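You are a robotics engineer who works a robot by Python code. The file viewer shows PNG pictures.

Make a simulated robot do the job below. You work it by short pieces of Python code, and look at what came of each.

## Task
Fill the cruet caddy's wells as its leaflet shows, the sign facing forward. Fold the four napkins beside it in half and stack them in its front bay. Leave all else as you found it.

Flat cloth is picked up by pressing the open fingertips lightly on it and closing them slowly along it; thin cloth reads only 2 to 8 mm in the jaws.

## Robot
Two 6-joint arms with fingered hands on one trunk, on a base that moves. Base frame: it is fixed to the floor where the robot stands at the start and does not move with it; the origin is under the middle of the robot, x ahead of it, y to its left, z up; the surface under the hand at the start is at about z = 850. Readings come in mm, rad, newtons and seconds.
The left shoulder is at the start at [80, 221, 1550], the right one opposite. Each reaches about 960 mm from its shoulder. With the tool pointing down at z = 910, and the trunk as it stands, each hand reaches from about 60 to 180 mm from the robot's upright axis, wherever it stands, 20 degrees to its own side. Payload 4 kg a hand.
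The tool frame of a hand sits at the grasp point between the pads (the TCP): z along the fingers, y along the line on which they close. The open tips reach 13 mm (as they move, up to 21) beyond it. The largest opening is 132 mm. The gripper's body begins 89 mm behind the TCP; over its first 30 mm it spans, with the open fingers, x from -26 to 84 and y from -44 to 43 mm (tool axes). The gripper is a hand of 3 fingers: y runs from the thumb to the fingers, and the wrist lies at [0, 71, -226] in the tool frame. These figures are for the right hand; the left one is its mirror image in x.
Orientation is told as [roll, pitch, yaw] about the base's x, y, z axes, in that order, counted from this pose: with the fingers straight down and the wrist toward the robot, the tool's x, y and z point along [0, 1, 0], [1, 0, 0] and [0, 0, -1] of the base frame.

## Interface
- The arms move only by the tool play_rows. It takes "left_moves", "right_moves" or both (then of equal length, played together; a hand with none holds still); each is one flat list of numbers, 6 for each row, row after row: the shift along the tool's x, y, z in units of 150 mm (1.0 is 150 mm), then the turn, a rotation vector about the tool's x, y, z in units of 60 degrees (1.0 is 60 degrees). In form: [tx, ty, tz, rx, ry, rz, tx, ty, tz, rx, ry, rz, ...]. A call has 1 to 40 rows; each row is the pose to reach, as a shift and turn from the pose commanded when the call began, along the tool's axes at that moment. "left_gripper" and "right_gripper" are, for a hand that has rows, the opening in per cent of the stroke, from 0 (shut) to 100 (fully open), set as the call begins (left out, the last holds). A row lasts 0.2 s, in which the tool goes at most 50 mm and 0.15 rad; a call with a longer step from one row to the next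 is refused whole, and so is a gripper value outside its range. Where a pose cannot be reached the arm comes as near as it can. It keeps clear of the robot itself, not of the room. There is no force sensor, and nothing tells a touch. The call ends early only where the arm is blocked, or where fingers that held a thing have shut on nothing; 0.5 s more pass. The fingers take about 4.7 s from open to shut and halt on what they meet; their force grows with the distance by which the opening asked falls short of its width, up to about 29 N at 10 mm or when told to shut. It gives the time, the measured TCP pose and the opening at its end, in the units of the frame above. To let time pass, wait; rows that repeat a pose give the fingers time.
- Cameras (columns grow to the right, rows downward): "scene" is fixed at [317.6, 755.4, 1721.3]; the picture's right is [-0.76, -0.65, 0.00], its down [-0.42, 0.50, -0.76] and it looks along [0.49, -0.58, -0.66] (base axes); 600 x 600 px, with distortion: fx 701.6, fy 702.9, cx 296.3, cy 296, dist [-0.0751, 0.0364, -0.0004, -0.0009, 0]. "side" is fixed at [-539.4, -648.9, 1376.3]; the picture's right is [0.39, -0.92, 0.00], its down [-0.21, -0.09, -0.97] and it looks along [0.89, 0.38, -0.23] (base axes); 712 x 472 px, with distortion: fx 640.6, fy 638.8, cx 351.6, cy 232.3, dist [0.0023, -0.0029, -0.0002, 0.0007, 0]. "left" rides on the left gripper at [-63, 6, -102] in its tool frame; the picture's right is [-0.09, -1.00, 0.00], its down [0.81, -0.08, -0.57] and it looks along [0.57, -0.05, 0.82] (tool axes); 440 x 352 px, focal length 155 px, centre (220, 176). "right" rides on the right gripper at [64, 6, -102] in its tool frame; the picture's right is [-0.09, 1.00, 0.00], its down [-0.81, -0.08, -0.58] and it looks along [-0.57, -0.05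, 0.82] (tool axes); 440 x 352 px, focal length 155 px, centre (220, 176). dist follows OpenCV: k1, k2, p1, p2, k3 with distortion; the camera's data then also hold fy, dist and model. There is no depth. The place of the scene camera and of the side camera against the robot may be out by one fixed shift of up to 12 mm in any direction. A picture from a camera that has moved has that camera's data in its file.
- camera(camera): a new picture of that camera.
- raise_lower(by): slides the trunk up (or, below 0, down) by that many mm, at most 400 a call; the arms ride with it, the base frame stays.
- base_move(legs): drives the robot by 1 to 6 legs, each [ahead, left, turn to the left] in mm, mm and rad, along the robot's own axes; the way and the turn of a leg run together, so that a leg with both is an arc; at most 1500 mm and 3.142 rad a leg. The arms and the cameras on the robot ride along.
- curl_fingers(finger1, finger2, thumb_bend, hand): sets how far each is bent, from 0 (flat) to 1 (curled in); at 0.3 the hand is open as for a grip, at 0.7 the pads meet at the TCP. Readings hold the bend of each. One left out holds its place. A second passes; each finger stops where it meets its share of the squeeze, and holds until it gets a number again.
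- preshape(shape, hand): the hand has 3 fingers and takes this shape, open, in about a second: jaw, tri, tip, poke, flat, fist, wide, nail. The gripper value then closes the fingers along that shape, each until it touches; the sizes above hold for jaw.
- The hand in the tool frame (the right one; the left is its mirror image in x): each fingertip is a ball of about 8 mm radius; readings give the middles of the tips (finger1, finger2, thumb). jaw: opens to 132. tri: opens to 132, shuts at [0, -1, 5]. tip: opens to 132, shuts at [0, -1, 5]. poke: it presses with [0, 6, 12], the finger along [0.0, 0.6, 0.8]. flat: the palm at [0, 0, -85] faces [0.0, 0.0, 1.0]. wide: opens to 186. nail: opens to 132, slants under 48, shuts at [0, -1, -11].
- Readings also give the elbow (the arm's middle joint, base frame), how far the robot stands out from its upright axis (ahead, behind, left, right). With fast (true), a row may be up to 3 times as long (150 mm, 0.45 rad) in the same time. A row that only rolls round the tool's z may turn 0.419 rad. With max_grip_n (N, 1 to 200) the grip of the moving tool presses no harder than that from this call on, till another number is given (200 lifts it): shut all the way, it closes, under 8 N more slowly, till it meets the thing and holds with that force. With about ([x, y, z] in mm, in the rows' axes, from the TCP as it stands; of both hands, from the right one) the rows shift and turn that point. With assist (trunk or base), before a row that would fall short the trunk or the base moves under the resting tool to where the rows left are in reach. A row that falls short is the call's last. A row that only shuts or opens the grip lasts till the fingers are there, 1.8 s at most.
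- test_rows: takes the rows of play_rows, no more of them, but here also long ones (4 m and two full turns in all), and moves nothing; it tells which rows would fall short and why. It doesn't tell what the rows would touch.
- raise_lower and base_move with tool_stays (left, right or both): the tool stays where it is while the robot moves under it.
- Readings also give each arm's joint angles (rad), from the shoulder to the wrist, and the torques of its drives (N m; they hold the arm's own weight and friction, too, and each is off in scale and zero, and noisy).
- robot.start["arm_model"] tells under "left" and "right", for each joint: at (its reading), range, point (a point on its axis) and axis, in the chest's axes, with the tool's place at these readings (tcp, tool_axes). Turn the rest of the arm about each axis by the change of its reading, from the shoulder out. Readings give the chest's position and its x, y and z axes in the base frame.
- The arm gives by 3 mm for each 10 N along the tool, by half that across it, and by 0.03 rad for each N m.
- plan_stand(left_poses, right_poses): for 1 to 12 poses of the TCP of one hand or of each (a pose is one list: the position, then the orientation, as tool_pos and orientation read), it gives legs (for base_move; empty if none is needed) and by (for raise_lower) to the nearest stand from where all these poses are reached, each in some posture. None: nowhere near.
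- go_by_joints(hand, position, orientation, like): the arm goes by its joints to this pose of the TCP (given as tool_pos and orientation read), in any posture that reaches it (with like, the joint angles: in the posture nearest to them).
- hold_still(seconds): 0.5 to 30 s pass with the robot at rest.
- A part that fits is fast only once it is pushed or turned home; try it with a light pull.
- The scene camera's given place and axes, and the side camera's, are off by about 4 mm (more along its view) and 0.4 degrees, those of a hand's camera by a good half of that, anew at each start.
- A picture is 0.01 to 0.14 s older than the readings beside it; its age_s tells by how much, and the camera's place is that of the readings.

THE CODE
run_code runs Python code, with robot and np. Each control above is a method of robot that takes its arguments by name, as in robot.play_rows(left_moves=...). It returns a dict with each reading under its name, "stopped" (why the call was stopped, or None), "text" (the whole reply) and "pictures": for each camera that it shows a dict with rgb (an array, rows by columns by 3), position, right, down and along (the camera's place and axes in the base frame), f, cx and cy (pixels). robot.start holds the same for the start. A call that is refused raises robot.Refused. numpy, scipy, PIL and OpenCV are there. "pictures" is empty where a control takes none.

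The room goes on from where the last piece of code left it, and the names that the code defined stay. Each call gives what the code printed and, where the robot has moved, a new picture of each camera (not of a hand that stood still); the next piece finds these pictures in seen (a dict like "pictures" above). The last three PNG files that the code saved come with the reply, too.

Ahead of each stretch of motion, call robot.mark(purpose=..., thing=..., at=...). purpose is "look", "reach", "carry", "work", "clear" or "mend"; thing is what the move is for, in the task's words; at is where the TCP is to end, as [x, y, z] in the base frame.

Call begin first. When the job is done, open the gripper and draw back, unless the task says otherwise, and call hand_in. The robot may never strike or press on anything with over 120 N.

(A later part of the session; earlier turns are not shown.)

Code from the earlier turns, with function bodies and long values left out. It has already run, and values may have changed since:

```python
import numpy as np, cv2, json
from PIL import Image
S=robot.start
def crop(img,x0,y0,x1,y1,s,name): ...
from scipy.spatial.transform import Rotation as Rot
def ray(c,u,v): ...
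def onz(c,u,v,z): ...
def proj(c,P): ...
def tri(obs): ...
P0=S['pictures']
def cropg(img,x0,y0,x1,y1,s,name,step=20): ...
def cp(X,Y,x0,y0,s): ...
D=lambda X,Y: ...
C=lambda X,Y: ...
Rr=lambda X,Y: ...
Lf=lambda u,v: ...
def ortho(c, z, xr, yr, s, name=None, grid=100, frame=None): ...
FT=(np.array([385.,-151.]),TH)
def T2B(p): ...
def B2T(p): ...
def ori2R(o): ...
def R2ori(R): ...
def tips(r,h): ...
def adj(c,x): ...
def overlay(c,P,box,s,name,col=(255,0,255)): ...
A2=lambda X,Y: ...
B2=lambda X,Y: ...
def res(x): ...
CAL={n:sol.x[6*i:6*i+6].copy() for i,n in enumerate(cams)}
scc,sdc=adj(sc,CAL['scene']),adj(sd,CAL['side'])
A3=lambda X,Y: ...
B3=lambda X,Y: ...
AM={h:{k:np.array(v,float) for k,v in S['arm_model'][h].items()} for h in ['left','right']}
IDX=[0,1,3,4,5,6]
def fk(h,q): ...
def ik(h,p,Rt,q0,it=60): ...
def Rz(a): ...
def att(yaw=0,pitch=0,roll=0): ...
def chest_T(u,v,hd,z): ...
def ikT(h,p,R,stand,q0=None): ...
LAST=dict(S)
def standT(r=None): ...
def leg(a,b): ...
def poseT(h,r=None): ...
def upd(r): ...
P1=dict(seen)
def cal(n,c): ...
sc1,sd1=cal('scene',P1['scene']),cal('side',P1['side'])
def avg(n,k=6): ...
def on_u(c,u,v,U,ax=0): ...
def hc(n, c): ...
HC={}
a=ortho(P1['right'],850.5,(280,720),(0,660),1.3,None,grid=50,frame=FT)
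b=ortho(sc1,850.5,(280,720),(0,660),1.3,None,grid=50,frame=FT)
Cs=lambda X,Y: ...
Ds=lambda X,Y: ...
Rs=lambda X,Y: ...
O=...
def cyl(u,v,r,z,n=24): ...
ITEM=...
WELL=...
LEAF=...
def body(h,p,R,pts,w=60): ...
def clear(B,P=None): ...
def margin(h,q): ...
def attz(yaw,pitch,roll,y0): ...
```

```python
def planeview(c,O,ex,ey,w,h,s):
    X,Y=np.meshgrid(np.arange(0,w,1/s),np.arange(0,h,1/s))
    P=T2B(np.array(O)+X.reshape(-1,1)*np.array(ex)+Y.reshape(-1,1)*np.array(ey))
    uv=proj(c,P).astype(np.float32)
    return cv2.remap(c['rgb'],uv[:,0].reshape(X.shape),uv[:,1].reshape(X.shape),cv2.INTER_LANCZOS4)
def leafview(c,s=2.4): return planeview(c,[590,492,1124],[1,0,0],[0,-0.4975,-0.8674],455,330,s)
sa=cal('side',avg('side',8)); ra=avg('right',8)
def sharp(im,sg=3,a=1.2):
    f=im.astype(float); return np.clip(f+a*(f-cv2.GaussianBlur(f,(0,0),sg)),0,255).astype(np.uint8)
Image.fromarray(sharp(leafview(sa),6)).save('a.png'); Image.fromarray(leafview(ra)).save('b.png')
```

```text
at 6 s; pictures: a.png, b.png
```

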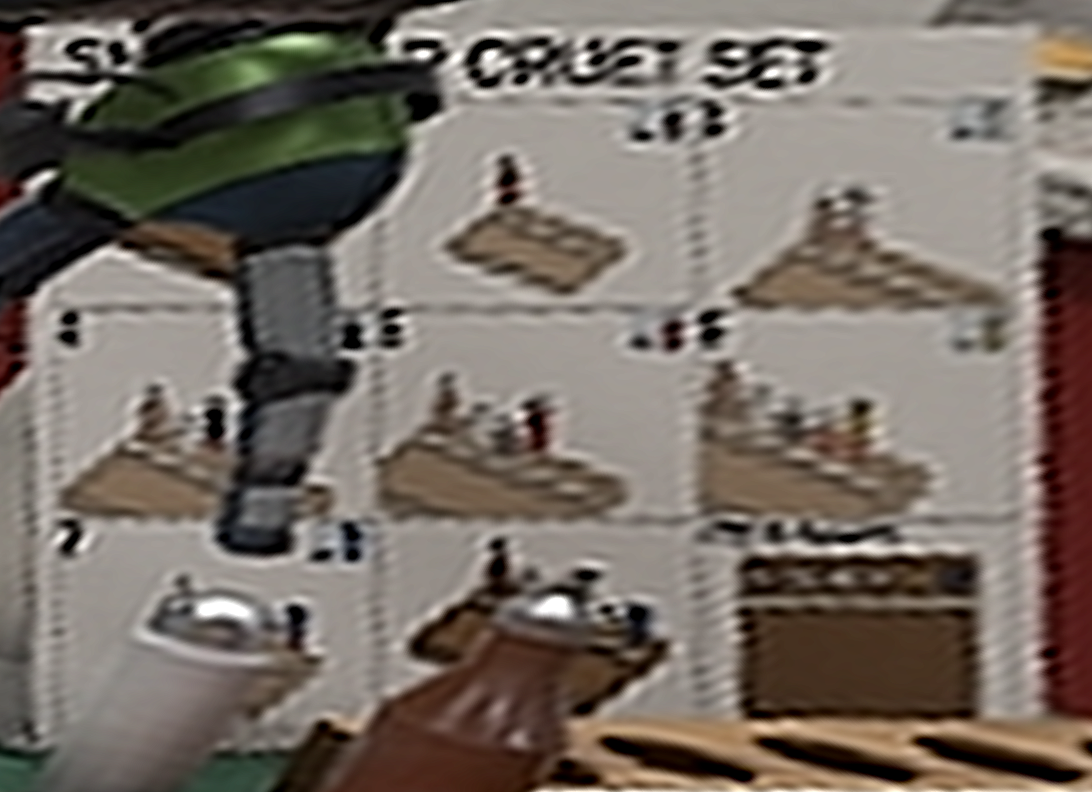

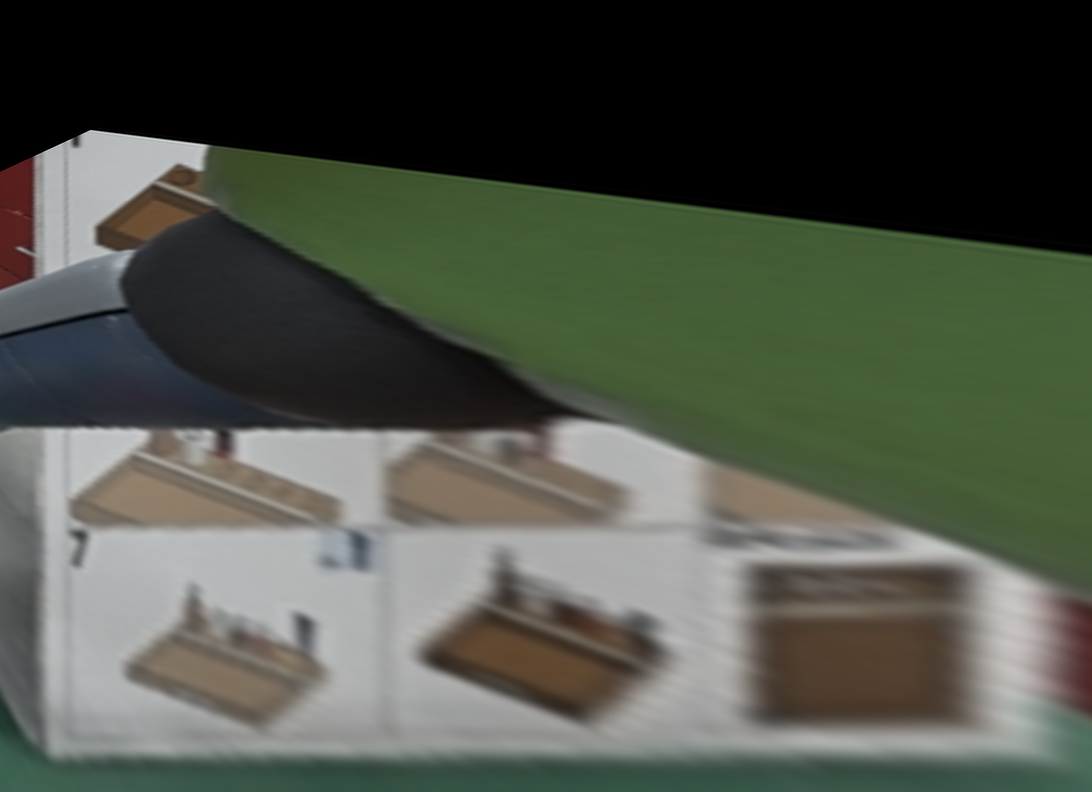

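```python
from scipy.spatial.transform import Slerp
from scipy.ndimage import gaussian_filter1d
def dense(wps,sm=0.6):
    # wps: list of (p,R,v) ; v = mm per row on the way to that point. returns time table (rows), p, quats
    ts=[0.]
    for a,b in zip(wps[:-1],wps[1:]):
        d=np.linalg.norm(np.array(b[0],float)-a[0]); an=Rot.from_matrix(b[1]@a[1].T).magnitude()
        ts.append(ts[-1]+max(d/b[2],an/(0.135*min(1,b[2]/30)),0.05))
    ts=np.array(ts); pad=2.0*sm
    tt=np.arange(-pad*2,ts[-1]+pad*2,0.02); tc=np.clip(tt,0,ts[-1])
    P=np.stack([np.interp(tc,ts,[w[0][k] for w in wps]) for k in range(3)],1)
    Q=Slerp(ts,Rot.from_matrix([w[1] for w in wps]))(tc).as_quat()
    for i in range(1,len(Q)):
        if Q[i]@Q[i-1]<0: Q[i]*=-1
    P=gaussian_filter1d(P,sm/0.02,axis=0,mode='nearest',truncate=2); Q=gaussian_filter1d(Q,sm/0.02,axis=0,mode='nearest',truncate=2)
    k=(tt>=-pad*0.7)&(tt<=ts[-1]+pad*0.7); P,Q,tt=P[k],Q[k],tt[k]
    P[-1]=wps[-1][0]; Q[-1]=Rot.from_matrix(wps[-1][1]).as_quat()
    return tt-tt[0],P,Q
def sample(dn,n):
    tt,P,Q=dn; i=np.round(np.linspace(0,len(tt)-1,n+1)[1:]).astype(int)
    return [(P[j],Rot.from_quat(Q[j]).as_matrix()) for j in i]
def torows(p0,R0_,poses):
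    out=[]
    for p,R in poses: out+=list(R0_.T@(p-p0)/150)+list(Rot.from_matrix(R0_.T@R).as_rotvec()/np.radians(60))
    return [float(x) for x in out]
OBST={}
def set_item(n,u,v,z0=850):
    r,ht={'vinegar':(22,135),'salt':(18,88),'pepper':(18,88),'paprika':(18,88),'picks':(15,75),'sign':(16,100)}[n]
    P=[[u+(r if not(n=='vinegar' and z>95) else 10)*np.cos(a),v+(r if not(n=='vinegar' and z>95) else 10)*np.sin(a),z0+z] for a in np.linspace(0,6.28,12,endpoint=False) for z in np.linspace(20,ht,7)]
    if n=='sign': P+=[[u+a,v,z0+z] for a in (-28,28) for z in (60,80,100)]
    OBST[n]=np.array(P)
for n,(u,v) in ITEM.items(): set_item(n,u,v)
def check(h,poses,stand=None,q0=None,w=60,skip=(),held=0,verbose=True):
    stand=stand or standT(); q=np.array(LAST[h+'_joint angles']) if q0 is None else q0
    worst=dict(err=0,margin=9,leaf=999,items=999,jump=0); wi=''
    for i,(p,R) in enumerate(poses):
        qn,e,pts=ikT(h,p,R,stand,q0=q); worst['jump']=max(worst['jump'],np.abs(qn-q).max()); q=qn
        B=body(h,p,R,pts,w)
        if held: B+=[(p+np.array([0,0,-1.])*t,24) for t in np.linspace(0,held-20,3)]
        worst['err']=max(worst['err'],e); worst['margin']=min(worst['margin'],margin(h,q)); worst['leaf']=min(worst['leaf'],clear(B))
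        for n,P in OBST.items():
            if n in skip: continue
            c=clear(B,P)
            if c<worst['items']: worst['items']=c; wi=n
    if verbose: print(h,{k:round(float(v),2) for k,v in worst.items()},wi,'q',q,'elbow',pts[3].round())
    return q,worst
def plan(sm=0.6,start=None,**W):
    dn={}
    for h,wps in W.items():
        p0,R_=(start or {}).get(h) or poseT(h); dn[h]=dense([(p0,R_,0)]+[(np.array(w[0],float),w[1],w[2] if len(w)>2 else 45) for w in wps],sm)
    n=max(1,int(np.ceil(max(d[0][-1] for d in dn.values()))))
    return {h:sample(d,n) for h,d in dn.items()}
def rowsof(pl): return {h+'_moves':torows(*poseT(h),ps) for h,ps in pl.items()}
def test(pl):
    r=robot.test_rows(**rowsof(pl)); print('test:',r['text'][:400]); return r
def play(pl,**kw):
    r=upd(robot.play_rows(**rowsof(pl),**kw))
    for h,ps in pl.items():
        p,R=poseT(h); print(h,len(ps),'rows; at',p.round(1),'err',(p-ps[-1][0]).round(1),'rot',np.degrees(Rot.from_matrix(R@ps[-1][1].T).as_rotvec()).round(2),'w',r[h+'_width'])
    return r
def mark(purpose,thing,p): robot.mark(purpose=purpose,thing=thing,at=[float(x) for x in T2B(p)])
print('truck handle',B2T(tri([(sc1,181,496),(sd1,95,172)])[0]),B2T(tri([(sc1,140,442),(sd1,135,172)])[0]))
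print('black box L',ori2R(LAST['left_orientation']).T@(tri([(sc1,494,360),(sd1,224,191)])[0]-LAST['left_tool_pos']))
SA=(640,-50,90,1550)
def chain(h,wps,stand,q0,**kw):
    ps=sample(dense([(np.array(w[0],float),w[1],45) for w in wps]),30); return check(h,ps,stand,q0,**kw)[0]
for n,yw,ye in [('vinegar',-45,-50),('salt',-45,-55),('paprika',-50,-135),('picks',-50,-135)]:
    a,b=ITEM[n],WELL[n]; q=ikT('right',(*a,1000),att(yw),SA)[0]; print(n)
    chain('right',[((*a,1000),att(yw)),((*a,908),att(yw)),((*a,990),att(yw)),((*b,990),att(ye)),((*b,915),att(ye)),((*b,1020),att(ye))],SA,q,skip=[n])
q=ikT('left',(430,560,1010),att(90),SA)[0]
chain('left',[((430,560,1010),att(90)),((609,584,980),att(90)),((609,584,910),att(90)),((609,584,950),att(90)),((480,560,980),att(90)),((480,300,1000),att(70)),((815,259,990),att(45)),((815,259,917),att(45))],SA,q,skip=['pepper','salt','vinegar'])
for sz in (1380,1400,1420):
  for roll in (35,45):
    st=(640,-50,90,sz); Rg=attz(0,0,roll,-6); q=ikT('left',(640,584,1000),Rg,st,q0=[0,.8,0,.6,0,-1.5,0])[0]; print(sz,roll)
    chain('left',[((660,583,985),Rg),((712,577,933),Rg),((712,577,960),Rg)],st,q,w=40,skip=['pepper','sign'])
```

```text
truck handle [  76.92  727.11 1140.18] [ 177.8   723.22 1123.85]
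black box L [  -2.98  -37.2  -130.77]
vinegar
right {'err': 0.04, 'margin': 0.02, 'leaf': 67.96, 'items': 26.12, 'jump': 0.06} salt q [-0.41 -0.21  0.    2.09  0.74 -1.99  1.57] elbow [ 877.   -3. 1176.]
salt
right {'err': 21.13, 'margin': 0.0, 'leaf': 36.1, 'items': 24.15, 'jump': 0.06} vinegar q [-0.18 -0.28  0.    2.15  0.73 -2.01  1.44] elbow [ 873.  -32. 1179.]
paprika
right {'err': 0.01, 'margin': 0.25, 'leaf': 75.79, 'items': 35.47, 'jump': 0.11} vinegar q [ 0.36 -0.52  0.    2.32  0.63 -1.48  2.04] elbow [ 806. -111. 1206.]
picks
right {'err': 0.03, 'margin': 0.24, 'leaf': 76.24, 'items': 22.73, 'jump': 0.18} paprika q [ 0.62 -0.44  0.    2.27  0.69 -1.67  1.86] elbow [ 788.  -68. 1195.]
left {'err': 0.02, 'margin': 0.03, 'leaf': 30.16, 'items': 23.7, 'jump': 0.14} sign q [-0.9   0.17  0.    1.38  0.7  -1.48  1.64] elbow [ 498.   96. 1188.]
1380 35
left {'err': 110.98, 'margin': 0.0, 'leaf': 37.25, 'items': 174.39, 'jump': 0.06} vinegar q [-0.26  0.85  0.    0.78  0.74 -2.01  0.21] elbow [ 499.  330. 1164.]
1380 45
left {'err': 97.96, 'margin': 0.0, 'leaf': 51.41, 'items': 178.47, 'jump': 0.06} vinegar q [-0.22  0.84  0.    0.72  0.84 -2.01  0.1 ] elbow [ 485.  331. 1161.]
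1400 35
left {'err': 95.72, 'margin': 0.0, 'leaf': 41.85, 'items': 192.67, 'jump': 0.07} vinegar q [-0.26  0.86  0.    0.7   0.71 -2.01  0.15] elbow [ 500.  332. 1186.]
1400 45
left {'err': 83.21, 'margin': 0.0, 'leaf': 51.65, 'items': 199.25, 'jump': 0.07} vinegar q [-0.22  0.86  0.    0.63  0.81 -2.01  0.03] elbow [ 486.  335. 1186.]
1420 35
left {'err': 78.8, 'margin': 0.0, 'leaf': 49.37, 'items': 211.17, 'jump': 0.08} vinegar q [-0.27  0.88  0.    0.6   0.67 -2.01  0.1 ] elbow [ 502.  336. 1213.]
1420 45
left {'err': 66.21, 'margin': 0.0, 'leaf': 51.65, 'items': 220.37, 'jump': 0.09} vinegar q [-0.22  0.9   0.    0.49  0.77 -2.01 -0.05] elbow [ 489.  342. 1218.]
at 6 s; pictures: none, as the robot has not moved
```

```python
Rr0=ori2R(S['right_orientation']); o,d=ray(sdc,401,207); o=Rr0.T@(o-S['right_tool_pos']); d=Rr0.T@d
for y in (-10,0,10): print('box',o+d*(y-o[1])/d[1])
for X,Y in [(405.5,199.5),(405.5,215.5),(396,215)]:
    o,d=ray(sdc,X,Y); o=Rr0.T@(o-S['right_tool_pos']); d=Rr0.T@d; print(o+d*(0-o[1])/d[1])
import itertools,time
t0=time.time(); resu=[]
for h,su,sv,hd,sz in itertools.product(['left','right'],(420,520,600,680),(-60,),(65,90,115),(1380,1450,1520,1580)):
    if hd!=90: sv-=25
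    c,Rc=chest_T(su,sv,hd,sz); sh=c+Rc@AM[h]['point'][1]
    for yaw,roll in ([(0,0),(0,20),(0,40),(0,55)]+([(180,55),(180,65)] if h=='right' else [])):
        R=attz(yaw,0,roll,-6); ms=[];cl=[]; q=[0,.8,0,.6,0,-1.5,0 if yaw==0 else -2.5]
        for dz in (0,30):
            p=np.array([712,577,933+dz])
            if np.linalg.norm(p+R@[0,71,-226]-sh)>716: break
            q,e,pts=ikT(h,p,R,(su,sv,hd,sz),q0=q)
            if e>0.5: break
            ms.append(margin(h,q)); cl.append(clear(body(h,p,R,pts,40)))
        if len(ms)==2 and min(cl)>15: print(h,su,sv,hd,sz,(yaw,roll),'margin',round(min(ms),2),'clear',round(min(cl)),q)
print(time.time()-t0)
```

```text
box [ -42.43  -10.   -121.79]
box [ -39.04    0.   -119.62]
box [ -35.66   10.   -117.46]
[ -48.08    0.   -135.55]
[ -48.84    0.   -103.13]
[ -28.86    0.   -102.4 ]
right 420 -60 90 1450 (180, 55) margin 0.03 clear 21 [-0.23  0.38  0.    1.23 -1.06 -1.18 -2.97]
right 420 -60 90 1450 (180, 65) margin 0.11 clear 36 [-0.27  0.41  0.    1.07 -1.25 -1.19 -2.9 ]
right 420 -60 90 1520 (180, 55) margin 0.26 clear 22 [-0.23  0.42  0.    0.95 -1.15 -1.08 -2.74]
right 420 -85 115 1520 (180, 55) margin 0.11 clear 27 [ 0.29  0.19  0.    1.29 -1.09 -1.04 -2.89]
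right 420 -85 115 1520 (180, 65) margin 0.21 clear 36 [ 0.25  0.24  0.    1.13 -1.31 -1.08 -2.79]
right 420 -85 115 1580 (180, 55) margin 0.33 clear 28 [ 0.29  0.25  0.    1.02 -1.21 -0.96 -2.67]
right 420 -85 115 1580 (180, 65) margin 0.45 clear 36 [ 0.25  0.34  0.    0.79 -1.44 -1.03 -2.52]
right 520 -60 90 1380 (180, 65) margin 0.02 clear 21 [-0.44  0.51  0.    1.13 -1.22 -1.41 -2.98]
right 520 -60 90 1450 (180, 65) margin 0.24 clear 29 [-0.44  0.55  0.    0.86 -1.27 -1.33 -2.76]
right 520 -85 115 1450 (180, 65) margin 0.08 clear 30 [ 0.04  0.28  0.    1.28 -1.23 -1.33 -2.92]
right 520 -85 115 1520 (180, 65) margin 0.31 clear 33 [ 0.04  0.33  0.    0.99 -1.3  -1.26 -2.69]
right 520 -85 115 1580 (180, 55) margin 0.46 clear 17 [ 0.08  0.34  0.    0.89 -1.21 -1.13 -2.55]
right 600 -85 115 1450 (180, 65) margin 0.18 clear 15 [-0.1   0.39  0.    1.11 -1.25 -1.45 -2.82]
right 600 -85 115 1520 (180, 65) margin 0.44 clear 26 [-0.1   0.48  0.    0.76 -1.29 -1.37 -2.57]
2.714925527572632
at 6 s; pictures: none, as the robot has not moved
```

```python
def feas(h,st,uv,zs,yaw,skip):
    best=None
    for r in (0,1.5,-1.5,2.7,-2.7):
        q=np.array([0,.2,0,1.5,0,-1.5,r]); m=9; cl=999
        for z in zs:
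            p=np.array([*uv,z]); q,e,pts=ikT(h,p,att(yaw),st,q0=q)
            if e>0.5: m=-1;break
            m=min(m,margin(h,q)); cl=min(cl,clear(body(h,p,att(yaw),pts)))
        if m>0: return round(m,2),round(cl),round(q[6],1),pts[3].round()
    return None
for st in [(428,-70,90,1550),(428,-130,90,1500)]:
    print(st)
    for n in ['vinegar','salt','pepper','paprika','picks']:
        for what,uv,zs in [('pick',ITEM[n],(905,970)),('well',WELL[n],(915,990))]:
            print('  ',n,what,{y:(lambda f:f[:3])(f) for y in (-150,-135,-90,-45,-20,30,45,90,135,150) for f in [feas('right',st,uv,zs,y,n)] if f})
```

```text
(428, -70, 90, 1550)
   vinegar pick {-150: (np.float64(0.33), 97, np.float64(2.6)), -135: (np.float64(0.34), 104, np.float64(2.2)), -90: (np.float64(0.3), 104, np.float64(1.6)), 135: (np.float64(0.38), 99, np.float64(-1.8)), 150: (np.float64(0.36), 94, np.float64(-2.0))}
   vinegar well {-150: (np.float64(0.35), 59, np.float64(2.2)), -135: (np.float64(0.38), 64, np.float64(2.0)), -90: (np.float64(0.01), 68, np.float64(1.4)), 90: (np.float64(0.2), 77, np.float64(-1.6)), 135: (np.float64(0.35), 64, np.float64(-2.3)), 150: (np.float64(0.33), 59, np.float64(-2.6))}
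   salt pick {-150: (np.float64(0.31), 43, np.float64(2.7)), -135: (np.float64(0.46), 52, np.float64(2.4)), -90: (np.float64(0.3), 37, np.float64(1.7)), 90: (np.float64(0.02), 55, np.float64(-1.3)), 135: (np.float64(0.52), 31, np.float64(-1.9)), 150: (np.float64(0.48), 26, np.float64(-2.1))}
   salt well {-150: (np.float64(0.41), 59, np.float64(2.0)), -135: (np.float64(0.36), 64, np.float64(1.8)), 90: (np.float64(0.37), 77, np.float64(-1.8)), 135: (np.float64(0.36), 64, np.float64(-2.6)), 150: (np.float64(0.05), 59, np.float64(-3.0))}
   pepper pick {-150: (np.float64(0.47), -24, np.float64(2.5)), -135: (np.float64(0.77), -18, np.float64(2.2)), -90: (np.float64(0.45), 11, np.float64(1.5)), 90: (np.float64(0.37), 26, np.float64(-1.4)), 135: (np.float64(0.79), 2, np.float64(-2.1)), 150: (np.float64(0.63), -13, np.float64(-2.4))}
   pepper well {-150: (np.float64(0.41), 60, np.float64(1.9)), -135: (np.float64(0.23), 65, np.float64(1.7)), 90: (np.float64(0.48), 78, np.float64(-2.0)), 135: (np.float64(0.14), 65, np.float64(-2.9))}
   paprika pick {-135: (np.float64(0.23), 193, np.float64(2.2)), -90: (np.float64(0.29), 189, np.float64(1.4)), 135: (np.float64(0.26), 190, np.float64(-1.3)), 150: (np.float64(0.28), 184, np.float64(-1.5))}
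   paprika well {-150: (np.float64(0.31), 60, np.float64(1.8)), -135: (np.float64(0.15), 65, np.float64(1.6)), 45: (np.float64(0.1), 58, np.float64(-1.5)), 90: (np.float64(0.54), 78, np.float64(-2.2)), 150: (np.float64(0.17), 60, np.float64(2.8))}
   picks pick {-150: (np.float64(0.0), 248, np.float64(2.1)), -135: (np.float64(0.02), 256, np.float64(2.9)), -90: (np.float64(0.16), 247, np.float64(0.9))}
   picks well {-150: (np.float64(0.26), 60, np.float64(1.7)), -135: (np.float64(0.1), 65, np.float64(1.5)), 30: (np.float64(0.04), 55, np.float64(-1.4)), 45: (np.float64(0.19), 58, np.float64(-1.6)), 90: (np.float64(0.63), 78, np.float64(-2.3)), 150: (np.float64(0.3), 60, np.float64(2.7))}
(428, -130, 90, 1500)
   vinegar pick {-150: (np.float64(0.27), 97, np.float64(2.7)), -135: (np.float64(0.29), 104, np.float64(2.4)), -90: (np.float64(0.16), 104, np.float64(1.7)), 135: (np.float64(0.33), 99, np.float64(-2.0)), 150: (np.float64(0.3), 94, np.float64(-2.2))}
   vinegar well {-150: (np.float64(0.33), 59, np.float64(2.4)), -135: (np.float64(0.37), 64, np.float64(2.1)), 90: (np.float64(0.08), 77, np.float64(-1.7)), 135: (np.float64(0.33), 64, np.float64(-2.4)), 150: (np.float64(0.31), 59, np.float64(-2.6))}
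   salt pick {-150: (np.float64(0.28), 43, np.float64(2.7)), -135: (np.float64(0.46), 52, np.float64(2.4)), -90: (np.float64(0.18), 37, np.float64(1.8)), 135: (np.float64(0.44), 31, np.float64(-2.1)), 150: (np.float64(0.47), 26, np.float64(-2.3))}
   salt well {-150: (np.float64(0.39), 59, np.float64(2.2)), -135: (np.float64(0.3), 64, np.float64(2.0)), 90: (np.float64(0.22), 77, np.float64(-1.9)), 135: (np.float64(0.35), 64, np.float64(-2.6)), 150: (np.float64(0.1), 59, np.float64(-2.9))}
   pepper pick {-150: (np.float64(0.45), -25, np.float64(2.5)), -135: (np.float64(0.75), -19, np.float64(2.2)), 135: (np.float64(0.72), 2, np.float64(-2.1)), 150: (np.float64(0.6), -13, np.float64(-2.4))}
   pepper well {-150: (np.float64(0.36), 60, np.float64(2.1)), -135: (np.float64(0.2), 65, np.float64(1.9)), 90: (np.float64(0.33), 78, np.float64(-2.0)), 135: (np.float64(0.21), 65, np.float64(-2.8))}
   paprika pick {-150: (np.float64(0.14), 186, np.float64(2.7)), -135: (np.float64(0.15), 193, np.float64(2.3)), -90: (np.float64(0.21), 189, np.float64(1.6)), 135: (np.float64(0.2), 190, np.float64(-1.7)), 150: (np.float64(0.17), 184, np.float64(-1.9))}
   paprika well {-150: (np.float64(0.29), 60, np.float64(2.0)), -135: (np.float64(0.13), 65, np.float64(1.8)), 90: (np.float64(0.43), 78, np.float64(-2.2)), 135: (np.float64(0.03), 65, np.float64(-3.0)), 150: (np.float64(0.0), 60, np.float64(3.0))}
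   picks pick {-150: (np.float64(0.09), 248, np.float64(2.6)), -135: (np.float64(0.09), 256, np.float64(2.0)), -90: (np.float64(0.13), 247, np.float64(1.4)), 135: (np.float64(0.13), 255, np.float64(-1.4)), 150: (np.float64(0.11), 247, np.float64(-1.5))}
   picks well {-150: (np.float64(0.24), 60, np.float64(1.9)), -135: (np.float64(0.08), 65, np.float64(1.7)), 45: (np.float64(0.05), 58, np.float64(-1.7)), 90: (np.float64(0.5), 78, np.float64(-2.3)), 150: (np.float64(0.13), 60, np.float64(2.9))}
at 6 s; pictures: none, as the robot has not moved
```

```python
def ev(st,uv,zs,R,q,w=60):
    m=9; cl=999
    for z in zs:
        p=np.array([*uv,z]); q,e,pts=ikT('right',p,R,st,q0=q)
        if e>0.5: return -1,0,q
        m=min(m,margin('right',q)); cl=min(cl,clear(body('right',p,R,pts,w)))
    return m,cl,q
qa=np.array([0,.1,0,1.8,0,-1.3,-2.0]); qs=np.array([0,.5,0,.9,-1.1,-1.1,-2.7])
t0=time.time(); rr=[]
for su,sv,hd,sz in itertools.product((400,430,460,490),(-70,-100,-130),(80,90,100,110),(1480,1520,1550,1580)):
    st=(su,sv,hd,sz); d={}
    m,cl,_=ev(st,(712,577),(935,960),attz(180,0,55,-6),qs,40); d['sign']=m; c1=cl
    if m<0.1 or cl<18: continue
    d['w6']=ev(st,WELL['sign'],(940,990),att(180,0,55),np.array([0.5,0,0,1.8,-1.5,-1.1,-2.9]),40)[0]
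    m,c2,_=ev(st,ITEM['pepper'],(910,950),att(90),np.array([0,.6,0,.8,-.7,-1.4,-1.4])); d['pep']=m
    for n in ['vinegar','paprika','picks']: d['p_'+n[:3]]=max(ev(st,ITEM[n],(905,975),att(y),qa)[0] for y in (135,155))
    for n in ['pepper','paprika','picks']:
        d['a_'+n[:3]]=ev(st,WELL[n],(915,975),att(133),qa+[0.5,0,0,0,0,0,-.5])[0]; d['b_'+n[:3]]=ev(st,WELL[n],(915,975),att(45),qa+[0.5,0,0,0,-.5,0,.5])[0]
    rr.append((st,round(c1),round(c2),{k:round(float(v),2) for k,v in d.items()}))
for x in rr: print(x)
print(time.time()-t0)
```

```text
-1.0, 'b_pep': 0.26, 'a_pap': -1.0, 'b_pap': 0.35, 'a_pic': -1.0, 'b_pic': 0.43})
((430, -100, 90, 1480), 22, 28, {'sign': 0.22, 'w6': -1.0, 'pep': 0.33, 'p_vin': 0.22, 'p_pap': 0.1, 'p_pic': 0.03, 'a_pep': 0.21, 'b_pep': -1.0, 'a_pap': 0.02, 'b_pap': -1.0, 'a_pic': -1.0, 'b_pic': 0.05})
((430, -100, 100, 1480), 22, 24, {'sign': 0.12, 'w6': -1.0, 'pep': 0.26, 'p_vin': 0.15, 'p_pap': 0.06, 'p_pic': -1.0, 'a_pep': 0.08, 'b_pep': -1.0, 'a_pap': -1.0, 'b_pap': 0.02, 'a_pic': -1.0, 'b_pic': 0.1})
((430, -100, 100, 1520), 23, 29, {'sign': 0.27, 'w6': -1.0, 'pep': 0.35, 'p_vin': 0.26, 'p_pap': 0.18, 'p_pic': -1.0, 'a_pep': 0.1, 'b_pep': 0.0, 'a_pap': -1.0, 'b_pap': 0.1, 'a_pic': -1.0, 'b_pic': 0.19})
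((430, -100, 100, 1550), 24, 35, {'sign': 0.4, 'w6': -1.0, 'pep': 0.43, 'p_vin': 0.35, 'p_pap': 0.27, 'p_pic': -1.0, 'a_pep': 0.11, 'b_pep': 0.07, 'a_pap': -1.0, 'b_pap': 0.17, 'a_pic': -1.0, 'b_pic': 0.26})
((430, -100, 110, 1520), 24, 27, {'sign': 0.18, 'w6': -1.0, 'pep': 0.31, 'p_vin': 0.2, 'p_pap': 0.14, 'p_pic': -1.0, 'a_pep': -1.0, 'b_pep': 0.08, 'a_pap': -1.0, 'b_pap': 0.18, 'a_pic': -1.0, 'b_pic': 0.26})
((430, -100, 110, 1550), 25, 30, {'sign': 0.29, 'w6': -1.0, 'pep': 0.38, 'p_vin': 0.29, 'p_pap': 0.2, 'p_pic': -1.0, 'a_pep': -1.0, 'b_pep': 0.15, 'a_pap': -1.0, 'b_pap': 0.24, 'a_pic': -1.0, 'b_pic': 0.32})
((430, -100, 110, 1580), 26, 36, {'sign': 0.43, 'w6': -1.0, 'pep': 0.46, 'p_vin': 0.39, 'p_pap': 0.24, 'p_pic': -1.0, 'a_pep': -1.0, 'b_pep': 0.21, 'a_pap': -1.0, 'b_pap': 0.31, 'a_pic': -1.0, 'b_pic': 0.39})
((430, -130, 90, 1480), 24, 0, {'sign': 0.24, 'w6': -1.0, 'pep': -1.0, 'p_vin': 0.27, 'p_pap': 0.13, 'p_pic': 0.06, 'a_pep': 0.25, 'b_pep': -1.0, 'a_pap': 0.07, 'b_pap': -1.0, 'a_pic': -1.0, 'b_pic': 0.04})
((430, -130, 100, 1480), 23, 27, {'sign': 0.18, 'w6': -1.0, 'pep': 0.32, 'p_vin': 0.19, 'p_pap': 0.08, 'p_pic': 0.02, 'a_pep': 0.14, 'b_pep': -1.0, 'a_pap': -1.0, 'b_pap': -1.0, 'a_pic': -1.0, 'b_pic': 0.08})
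((430, -130, 100, 1520), 24, 35, {'sign': 0.35, 'w6': -1.0, 'pep': 0.43, 'p_vin': 0.3, 'p_pap': 0.19, 'p_pic': 0.14, 'a_pep': 0.16, 'b_pep': -1.0, 'a_pap': -1.0, 'b_pap': 0.08, 'a_pic': -1.0, 'b_pic': 0.17})
((430, -130, 110, 1520), 25, 29, {'sign': 0.23, 'w6': -1.0, 'pep': 0.36, 'p_vin': 0.24, 'p_pap': 0.16, 'p_pic': -1.0, 'a_pep': 0.0, 'b_pep': 0.04, 'a_pap': -1.0, 'b_pap': 0.14, 'a_pic': -1.0, 'b_pic': 0.23})
((430, -130, 110, 1550), 26, 35, {'sign': 0.36, 'w6': -1.0, 'pep': 0.44, 'p_vin': 0.33, 'p_pap': 0.25, 'p_pic': -1.0, 'a_pep': 0.01, 'b_pep': 0.11, 'a_pap': -1.0, 'b_pap': 0.21, 'a_pic': -1.0, 'b_pic': 0.29})
((460, -70, 80, 1480), 19, 32, {'sign': 0.32, 'w6': -1.0, 'pep': 0.35, 'p_vin': 0.25, 'p_pap': 0.12, 'p_pic': 0.07, 'a_pep': 0.3, 'b_pep': -1.0, 'a_pap': 0.16, 'b_pap': -1.0, 'a_pic': -1.0, 'b_pic': -1.0})
((460, -70, 90, 1520), 19, 29, {'sign': 0.35, 'w6': -1.0, 'pep': 0.34, 'p_vin': 0.31, 'p_pap': 0.2, 'p_pic': -1.0, 'a_pep': 0.32, 'b_pep': -1.0, 'a_pap': 0.06, 'b_pap': 0.02, 'a_pic': -1.0, 'b_pic': 0.11})
((460, -70, 100, 1520), 19, 24, {'sign': 0.26, 'w6': -1.0, 'pep': 0.27, 'p_vin': 0.25, 'p_pap': 0.16, 'p_pic': -1.0, 'a_pep': 0.15, 'b_pep': -1.0, 'a_pap': -1.0, 'b_pap': 0.09, 'a_pic': -1.0, 'b_pic': 0.18})
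((460, -70, 100, 1550), 20, 28, {'sign': 0.37, 'w6': -1.0, 'pep': 0.34, 'p_vin': 0.34, 'p_pap': 0.22, 'p_pic': -1.0, 'a_pep': 0.17, 'b_pep': 0.04, 'a_pap': -1.0, 'b_pap': 0.16, 'a_pic': -1.0, 'b_pic': 0.25})
((460, -70, 100, 1580), 21, 35, {'sign': 0.39, 'w6': -1.0, 'pep': 0.43, 'p_vin': 0.43, 'p_pap': 0.28, 'p_pic': -1.0, 'a_pep': 0.19, 'b_pep': 0.11, 'a_pap': -1.0, 'b_pap': 0.22, 'a_pic': -1.0, 'b_pic': 0.31})
((460, -70, 110, 1520), 20, 22, {'sign': 0.19, 'w6': -1.0, 'pep': 0.24, 'p_vin': 0.2, 'p_pap': -1.0, 'p_pic': -1.0, 'a_pep': -1.0, 'b_pep': 0.07, 'a_pap': -1.0, 'b_pap': 0.18, 'a_pic': -1.0, 'b_pic': 0.26})
((460, -70, 110, 1550), 20, 26, {'sign': 0.29, 'w6': -1.0, 'pep': 0.31, 'p_vin': 0.29, 'p_pap': 0.03, 'p_pic': -1.0, 'a_pep': -1.0, 'b_pep': 0.14, 'a_pap': -1.0, 'b_pap': 0.24, 'a_pic': -1.0, 'b_pic': 0.32})
((460, -70, 110, 1580), 21, 30, {'sign': 0.41, 'w6': 0.45, 'pep': 0.38, 'p_vin': 0.38, 'p_pap': 0.09, 'p_pic': -1.0, 'a_pep': -1.0, 'b_pep': 0.2, 'a_pap': -1.0, 'b_pap': 0.31, 'a_pic': -1.0, 'b_pic': 0.39})
((460, -100, 90, 1480), 19, 27, {'sign': 0.27, 'w6': -1.0, 'pep': 0.31, 'p_vin': 0.25, 'p_pap': 0.1, 'p_pic': 0.06, 'a_pep': 0.29, 'b_pep': -1.0, 'a_pap': 0.11, 'b_pap': -1.0, 'a_pic': -1.0, 'b_pic': 0.0})
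((460, -100, 100, 1480), 19, 22, {'sign': 0.17, 'w6': -1.0, 'pep': 0.23, 'p_vin': 0.18, 'p_pap': 0.06, 'p_pic': -1.0, 'a_pep': 0.19, 'b_pep': -1.0, 'a_pap': -1.0, 'b_pap': -1.0, 'a_pic': -1.0, 'b_pic': 0.06})
((460, -100, 100, 1520), 20, 28, {'sign': 0.31, 'w6': -1.0, 'pep': 0.33, 'p_vin': 0.28, 'p_pap': 0.18, 'p_pic': -1.0, 'a_pep': 0.22, 'b_pep': -1.0, 'a_pap': -1.0, 'b_pap': 0.05, 'a_pic': -1.0, 'b_pic': 0.15})
((460, -100, 100, 1550), 22, 35, {'sign': 0.4, 'w6': -1.0, 'pep': 0.41, 'p_vin': 0.37, 'p_pap': 0.27, 'p_pic': 0.01, 'a_pep': 0.25, 'b_pep': 0.01, 'a_pap': -1.0, 'b_pap': 0.12, 'a_pic': -1.0, 'b_pic': 0.21})
((460, -100, 110, 1520), 21, 25, {'sign': 0.22, 'w6': -1.0, 'pep': 0.28, 'p_vin': 0.22, 'p_pap': 0.15, 'p_pic': -1.0, 'a_pep': 0.03, 'b_pep': 0.03, 'a_pap': -1.0, 'b_pap': 0.13, 'a_pic': -1.0, 'b_pic': 0.22})
((460, -100, 110, 1550), 22, 29, {'sign': 0.33, 'w6': -1.0, 'pep': 0.36, 'p_vin': 0.31, 'p_pap': 0.24, 'p_pic': -1.0, 'a_pep': 0.04, 'b_pep': 0.09, 'a_pap': -1.0, 'b_pap': 0.2, 'a_pic': -1.0, 'b_pic': 0.28})
((460, -100, 110, 1580), 23, 35, {'sign': 0.47, 'w6': -1.0, 'pep': 0.44, 'p_vin': 0.41, 'p_pap': 0.3, 'p_pic': -1.0, 'a_pep': 0.05, 'b_pep': 0.16, 'a_pap': -1.0, 'b_pap': 0.26, 'a_pic': -1.0, 'b_pic': 0.35})
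((460, -130, 100, 1480), 20, 26, {'sign': 0.22, 'w6': -1.0, 'pep': 0.3, 'p_vin': 0.22, 'p_pap': 0.11, 'p_pic': 0.04, 'a_pep': 0.24, 'b_pep': -1.0, 'a_pap': 0.04, 'b_pap': -1.0, 'a_pic': -1.0, 'b_pic': 0.04})
((460, -130, 100, 1520), 22, 36, {'sign': 0.34, 'w6': -1.0, 'pep': 0.33, 'p_vin': 0.33, 'p_pap': 0.22, 'p_pic': 0.14, 'a_pep': 0.28, 'b_pep': -1.0, 'a_pap': 0.06, 'b_pap': 0.03, 'a_pic': -1.0, 'b_pic': 0.12})
((460, -130, 110, 1480), 21, 23, {'sign': 0.13, 'w6': -1.0, 'pep': 0.24, 'p_vin': 0.15, 'p_pap': 0.06, 'p_pic': -1.0, 'a_pep': 0.09, 'b_pep': -1.0, 'a_pap': -1.0, 'b_pap': 0.01, 'a_pic': -1.0, 'b_pic': 0.1})
((460, -130, 110, 1520), 22, 28, {'sign': 0.27, 'w6': -1.0, 'pep': 0.34, 'p_vin': 0.26, 'p_pap': 0.18, 'p_pic': -1.0, 'a_pep': 0.11, 'b_pep': -1.0, 'a_pap': -1.0, 'b_pap': 0.1, 'a_pic': -1.0, 'b_pic': 0.18})
((460, -130, 110, 1550), 23, 34, {'sign': 0.4, 'w6': -1.0, 'pep': 0.42, 'p_vin': 0.35, 'p_pap': 0.25, 'p_pic': -1.0, 'a_pep': 0.13, 'b_pep': 0.06, 'a_pap': -1.0, 'b_pap': 0.16, 'a_pic': -1.0, 'b_pic': 0.25})
((490, -70, 110, 1580), 18, 29, {'sign': 0.45, 'w6': 0.31, 'pep': 0.36, 'p_vin': 0.38, 'p_pap': 0.09, 'p_pic': -1.0, 'a_pep': 0.1, 'b_pep': 0.14, 'a_pap': -1.0, 'b_pap': 0.26, 'a_pic': -1.0, 'b_pic': 0.35})
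((490, -100, 110, 1550), 19, 28, {'sign': 0.37, 'w6': -1.0, 'pep': 0.33, 'p_vin': 0.34, 'p_pap': 0.19, 'p_pic': -1.0, 'a_pep': 0.19, 'b_pep': 0.04, 'a_pap': -1.0, 'b_pap': 0.15, 'a_pic': -1.0, 'b_pic': 0.24})
((490, -100, 110, 1580), 20, 34, {'sign': 0.42, 'w6': -1.0, 'pep': 0.42, 'p_vin': 0.43, 'p_pap': 0.25, 'p_pic': -1.0, 'a_pep': 0.22, 'b_pep': 0.1, 'a_pap': -1.0, 'b_pap': 0.22, 'a_pic': -1.0, 'b_pic': 0.31})
((490, -130, 110, 1480), 18, 21, {'sign': 0.17, 'w6': -1.0, 'pep': 0.22, 'p_vin': 0.18, 'p_pap': 0.07, 'p_pic': -1.0, 'a_pep': 0.21, 'b_pep': -1.0, 'a_pap': -1.0, 'b_pap': -1.0, 'a_pic': -1.0, 'b_pic': 0.05})
((490, -130, 110, 1520), 19, 27, {'sign': 0.31, 'w6': -1.0, 'pep': 0.32, 'p_vin': 0.29, 'p_pap': 0.18, 'p_pic': -1.0, 'a_pep': 0.24, 'b_pep': -1.0, 'a_pap': -1.0, 'b_pap': 0.05, 'a_pic': -1.0, 'b_pic': 0.14})
((490, -130, 110, 1550), 21, 34, {'sign': 0.43, 'w6': -1.0, 'pep': 0.4, 'p_vin': 0.37, 'p_pap': 0.28, 'p_pic': -1.0, 'a_pep': 0.27, 'b_pep': 0.0, 'a_pap': 0.0, 'b_pap': 0.11, 'a_pic': -1.0, 'b_pic': 0.21})
20.785038232803345
at 6 s; pictures: none, as the robot has not moved
```

```python
SA=(660,-50,90,1550)
for n,yw,ye in [('vinegar',-90,-100),('salt',-90,-128),('paprika',-75,-135),('picks',-60,-135)]:
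    a,b=ITEM[n],WELL[n]; q=ikT('right',(*a,1000),att(yw),SA,q0=[-.5,0,0,1.8,.5,-1.3,2.2])[0]; print(n)
    chain('right',[((*a,1020),att(yw)),((*a,905),att(yw)),((*a,975),att(yw)),((*b,975),att(ye)),((*b,915),att(ye)),((*b,1020),att(ye))],SA,q,skip=[n])
q=ikT('left',(450,560,1010),att(90),SA,q0=[0,.6,0,1,0,-1.5,1.5])[0]
chain('left',[((450,560,1010),att(90)),((609,584,980),att(90)),((609,584,912),att(90)),((609,584,950),att(90)),((490,560,980),att(90)),((490,300,990),att(75)),((640,160,990),att(50)),((815,180,975),att(40)),((815,259,975),att(40)),((815,259,917),att(40))],SA,q,skip=['pepper','salt','vinegar','paprika'])
for sz in (1550,1510,1480):
  for pit in (12,18):
    st=(660,-50,90,sz); Rg=attz(0,pit,0,-6); q=ikT('left',(640,584,1000),Rg,st,q0=[0,.8,0,.6,0,-1.5,0])[0]; print(sz,pit)
    chain('left',[((712,577,975),Rg),((712,577,935),Rg),((712,577,960),Rg),((540,577,960),att(0,22))],st,q,w=40,skip=['pepper','sign'])
    q=ikT('left',(996,258,990),att(0,pit),st,q0=[-1,.8,0,.6,0,-1.5,1])[0]
    chain('left',[((996,258,990),att(0,pit)),((996,258,940),att(0,pit))],st,q,w=40,skip=['pepper','sign'])
pl=plan(right=[((450,200,1010),att(-45,10)),((231,-73,1030),att(-90))],left=[((82,273,1010),att(90))])
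for h in pl: check(h,pl[h])
print(len(pl['left'])); test(pl)
```

```text
vinegar
right {'err': 0.02, 'margin': 0.36, 'leaf': 79.95, 'items': 41.97, 'jump': 0.06} salt q [-0.52 -0.34  0.    2.2   0.53 -1.39  2.3 ] elbow [ 926.  -45. 1184.]
salt
right {'err': 0.05, 'margin': 0.27, 'leaf': 47.06, 'items': 38.65, 'jump': 0.06} vinegar q [-0.37 -0.5   0.    2.3   0.36 -1.21  2.58] elbow [ 934. -102. 1202.]
paprika
right {'err': 0.05, 'margin': 0.24, 'leaf': 75.94, 'items': 26.24, 'jump': 0.13} vinegar q [ 0.26 -0.54  0.    2.33  0.6  -1.42  2.12] elbow [ 840. -122. 1209.]
picks
right {'err': 0.03, 'margin': 0.28, 'leaf': 75.18, 'items': 29.55, 'jump': 0.19} paprika q [ 0.54 -0.47  0.    2.29  0.67 -1.61  1.91] elbow [ 811.  -84. 1199.]
left {'err': 0.04, 'margin': 0.07, 'leaf': 29.47, 'items': 26.05, 'jump': 0.18} sign q [-0.87  0.14  0.    1.41  0.7  -1.56  1.56] elbow [ 509.   93. 1185.]
1550 12
left {'err': 20.09, 'margin': 0.1, 'leaf': 17.2, 'items': 204.23, 'jump': 0.42} salt q [-0.19  0.43  0.    1.16  0.06 -1.9   0.2 ] elbow [ 475.  222. 1227.]
left {'err': 0.04, 'margin': 0.31, 'leaf': 80.75, 'items': 266.16, 'jump': 0.02} vinegar q [-1.15  0.8   0.    0.45  0.45 -1.48  1.06] elbow [ 710.  153. 1317.]
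1550 18
left {'err': 0.04, 'margin': 0.11, 'leaf': 11.52, 'items': 203.32, 'jump': 0.27} salt q [-0.19  0.43  0.    1.16  0.06 -1.9   0.2 ] elbow [ 475.  222. 1227.]
left {'err': 0.03, 'margin': 0.33, 'leaf': 82.83, 'items': 256.52, 'jump': 0.02} vinegar q [-1.19  0.72  0.    0.61  0.36 -1.49  1.13] elbow [ 696.  135. 1295.]
1510 12
left {'err': 4.92, 'margin': 0.0, 'leaf': 17.2, 'items': 176.01, 'jump': 0.28} vinegar q [-0.19  0.43  0.    1.28  0.07 -2.01  0.21] elbow [ 475.  220. 1186.]
left {'err': 0.02, 'margin': 0.19, 'leaf': 80.75, 'items': 222.41, 'jump': 0.01} vinegar q [-1.15  0.71  0.    0.74  0.45 -1.66  1.15] elbow [ 689.  144. 1252.]
1510 18
left {'err': 3.3, 'margin': 0.0, 'leaf': 11.52, 'items': 175.51, 'jump': 0.23} vinegar q [-0.19  0.43  0.    1.28  0.07 -2.01  0.21] elbow [ 475.  220. 1186.]
left {'err': 0.02, 'margin': 0.22, 'leaf': 82.83, 'items': 215.45, 'jump': 0.01} vinegar q [-1.19  0.66  0.    0.83  0.36 -1.64  1.19] elbow [ 682.  130. 1239.]
1480 12
left {'err': 32.15, 'margin': 0.0, 'leaf': 17.2, 'items': 151.3, 'jump': 0.25} vinegar q [-0.19  0.43  0.    1.36  0.07 -2.01  0.22] elbow [ 475.  222. 1157.]
left {'err': 0.02, 'margin': 0.12, 'leaf': 80.75, 'items': 194.13, 'jump': 0.01} vinegar q [-1.15  0.69  0.    0.88  0.46 -1.76  1.19] elbow [ 684.  142. 1215.]
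1480 18
left {'err': 30.18, 'margin': 0.0, 'leaf': 11.52, 'items': 149.86, 'jump': 0.21} vinegar q [-0.19  0.43  0.    1.36  0.07 -2.01  0.22] elbow [ 475.  222. 1157.]
left {'err': 0.01, 'margin': 0.14, 'leaf': 82.83, 'items': 188.03, 'jump': 0.01} vinegar q [-1.19  0.65  0.    0.95  0.36 -1.74  1.23] elbow [ 678.  128. 1205.]
right {'err': 64.57, 'margin': 0.0, 'leaf': 102.74, 'items': 79.62, 'jump': 0.27} salt q [-0.86 -0.25  0.    2.16  0.44 -1.36  2.46] elbow [ 556. -291. 1177.]
left {'err': 0.0, 'margin': 0.09, 'leaf': 454.04, 'items': 433.91, 'jump': 0.12} salt q [ 0.12  0.41  0.    1.3   0.71 -1.76  1.58] elbow [  51.  -69. 1223.]
16
test: right hand would fall short: row 1, 2, 3, 4, 5, 6, 7, 8, 9, 10, 11, 12, 13, 14, 15, 16 (row 1: joint 5 at its end (1 is at the shoulder); short by 5.0 mm and 0.035 rad; another posture of the arm reaches the last pose; with assist the robot looks for a place from which the rows are in reach)
left fingertips at the last pose, as now bent (base frame): [[464.0, 122.0, 1006.0], [458.0, 98.0, 1006.0],
at 6 s; pictures: scene, side
```

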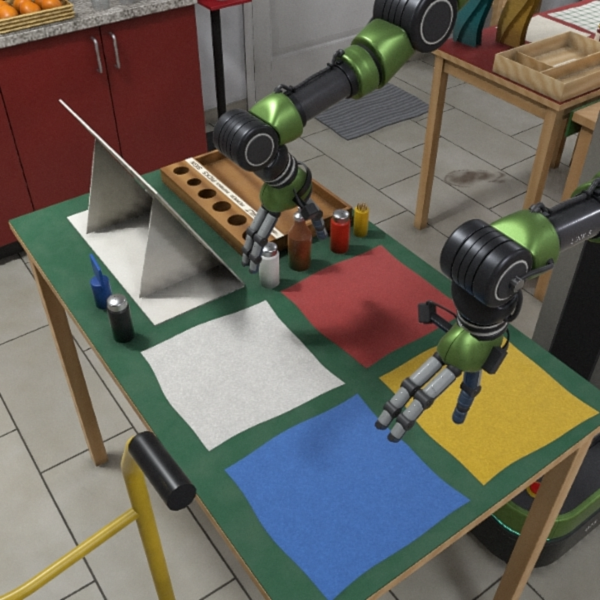

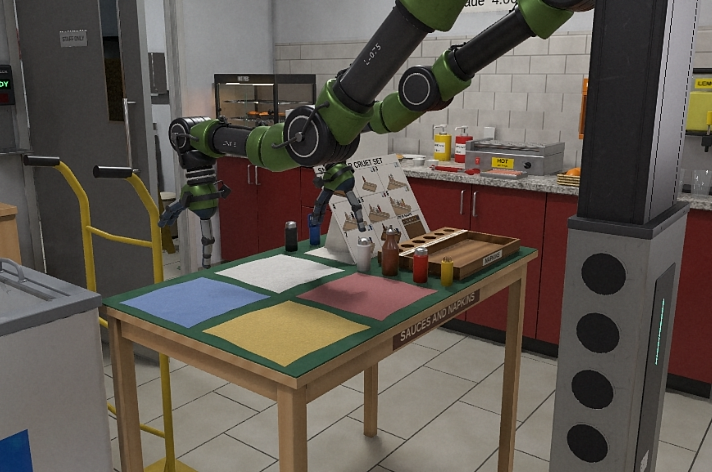

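```python
pl=plan(right=[((500,300,1000),att(-8,14)),((420,170,1015),att(-50,14)),((231,-73,1030),att(-90))],left=[((82,273,1010),att(90))])
for h in pl: check(h,pl[h])
r=test(pl); print({k:v for k,v in r.items() if k not in ('text','pictures')})
```

```text
right {'err': 40.76, 'margin': 0.0, 'leaf': 99.71, 'items': 79.86, 'jump': 0.3} salt q [-0.86 -0.25  0.    2.16  0.44 -1.36  2.46] elbow [ 556. -291. 1177.]
left {'err': 0.0, 'margin': 0.09, 'leaf': 453.96, 'items': 433.93, 'jump': 0.11} salt q [ 0.12  0.41  0.    1.3   0.71 -1.76  1.58] elbow [  51.  -69. 1223.]
test: right hand would fall short: row 2, 3, 4, 5, 6, 7, 8, 9, 10, 11, 12, 13, 14, 15, 16, 17 (row 2: joint 5 at its end (1 is at the shoulder); short by 8.0 mm and 0.122 rad; another posture of the arm reaches the last pose; with assist the robot looks for a place from which the rows are in reach)
left fingertips at the last pose, as now bent (base frame): [[464.0, 122.0, 1006.0], [458.0, 98.0, 1006.0]
{'stopped': None, 'right hand would fall short': 'row 2, 3, 4, 5, 6, 7, 8, 9, 10, 11, 12, 13, 14, 15, 16, 17 (row 2: joint 5 at its end (1 is at the shoulder); short by 8.0 mm and 0.122 rad; another posture of the arm reaches the last pose; with assist the robot looks for a place from which the rows are in reach)', 'left fingertips at the last pose, as now bent (base frame)': [[464.0, 122.0, 1006.0], [458.0, 98.0, 1006.0], [606.0, 73.0, 1007.0]], 'right fingertips at the last pose, as now bent (base frame)': [[666.0, -289.0, 1026.0], [660.0, -312.0, 1026.0], [518.0, -263.0, 1027.0]]}
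at 6 s; pictures: scene, side
```

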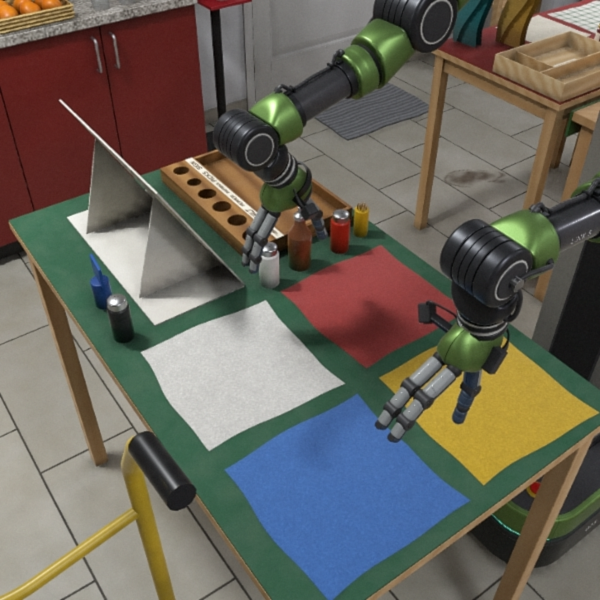

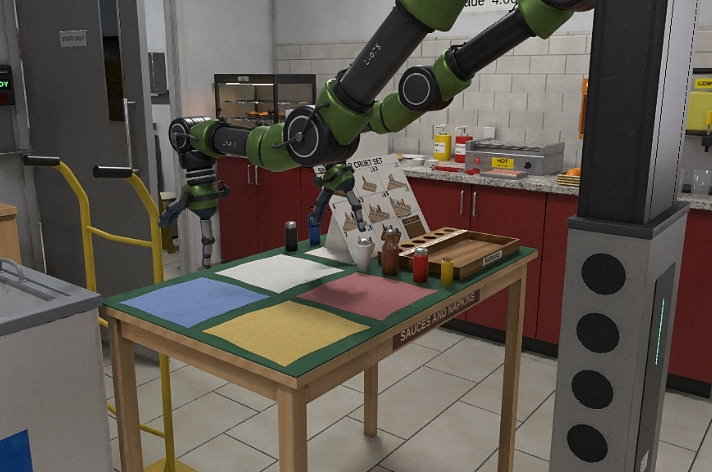

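```python
def fkT(h,q,stand):
    c,Rc=chest_T(*stand); p,R,_,_=fk(h,q); return Rc@p+c,Rc@R
def jw(h,goal,q0=None,qseed=None,n=12,v=45,start=None,stand=None):
    # waypoints that follow a straight line in the joints, from the present pose (or start) to goal=(p,R)
    st=stand or standT(); pa,Ra=start or poseT(h)
    qa=ikT(h,pa,Ra,st,q0=np.array(LAST[h+'_joint angles']) if q0 is None else q0)[0]
    qb,e,_=ikT(h,np.array(goal[0],float),goal[1],st,q0=qa if qseed is None else qseed); assert e<1,(e,qb)
    p0,R0_=fkT(h,qa,st); dp=pa-p0; dr=Rot.from_matrix(Ra@R0_.T).as_rotvec(); W=[]
    for t in np.linspace(0,1,n+1)[1:]:
        p,R=fkT(h,qa*(1-t)+qb*t,st); W.append((p+dp*(1-t),Rot.from_rotvec(dr*(1-t)).as_matrix()@R,v))
    W[-1]=(np.array(goal[0],float),goal[1],v); return W
W=jw('right',((231,-73,1030),att(-90)),qseed=[-.86,-.25,0,2.16,.44,-1.36,2.46]); print(np.array([w[0] for w in W]).round())
pl=plan(right=W,left=[((82,273,1010),att(90))])
for h in pl: check(h,pl[h])
r=test(pl)
if 'short' not in r['text']:
    mark('reach','vinegar',(231,-73,1030))
    play(pl,right_gripper=55,left_gripper=50)
```

```text
[[ 470.  319.  975.]
 [ 439.  317.  961.]
 [ 408.  307.  952.]
 [ 378.  288.  946.]
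 [ 350.  261.  944.]
 [ 324.  226.  945.]
 [ 301.  186.  949.]
 [ 280.  141.  956.]
 [ 263.   91.  967.]
 [ 249.   38.  982.]
 [ 238.  -17. 1003.]
 [ 231.  -73. 1030.]]
right {'err': 0.04, 'margin': 0.03, 'leaf': 102.47, 'items': 81.89, 'jump': 0.17} salt q [-0.86 -0.25  0.    2.16  0.44 -1.36  2.46] elbow [ 556. -291. 1177.]
left {'err': 0.0, 'margin': 0.09, 'leaf': 453.96, 'items': 433.93, 'jump': 0.11} salt q [ 0.12  0.41  0.    1.3   0.71 -1.76  1.58] elbow [  51.  -69. 1223.]
test: every row is in reach
left fingertips at the last pose, as now bent (base frame): [[464.0, 122.0, 1006.0], [458.0, 98.0, 1006.0], [606.0, 73.0, 1007.0]]
right fingertips at the last pose, as now bent (base frame): [[666.0, -289.0, 1026.0], [660.0, -312.0, 1026.0], [518.0, -263.0, 1027.0]]
right 17 rows; at [ 232.6  -75.7 1031.5] err [ 1.6 -2.7  1.5] rot [ 0.    0.17 -0.12] w 71.9
left 17 rows; at [  83.6  271.2 1010.9] err [ 1.6 -1.8  0.9] rot [-0.   -0.17 -0.15] w 65.8
at 11 s; pictures: scene, right, left, side
```

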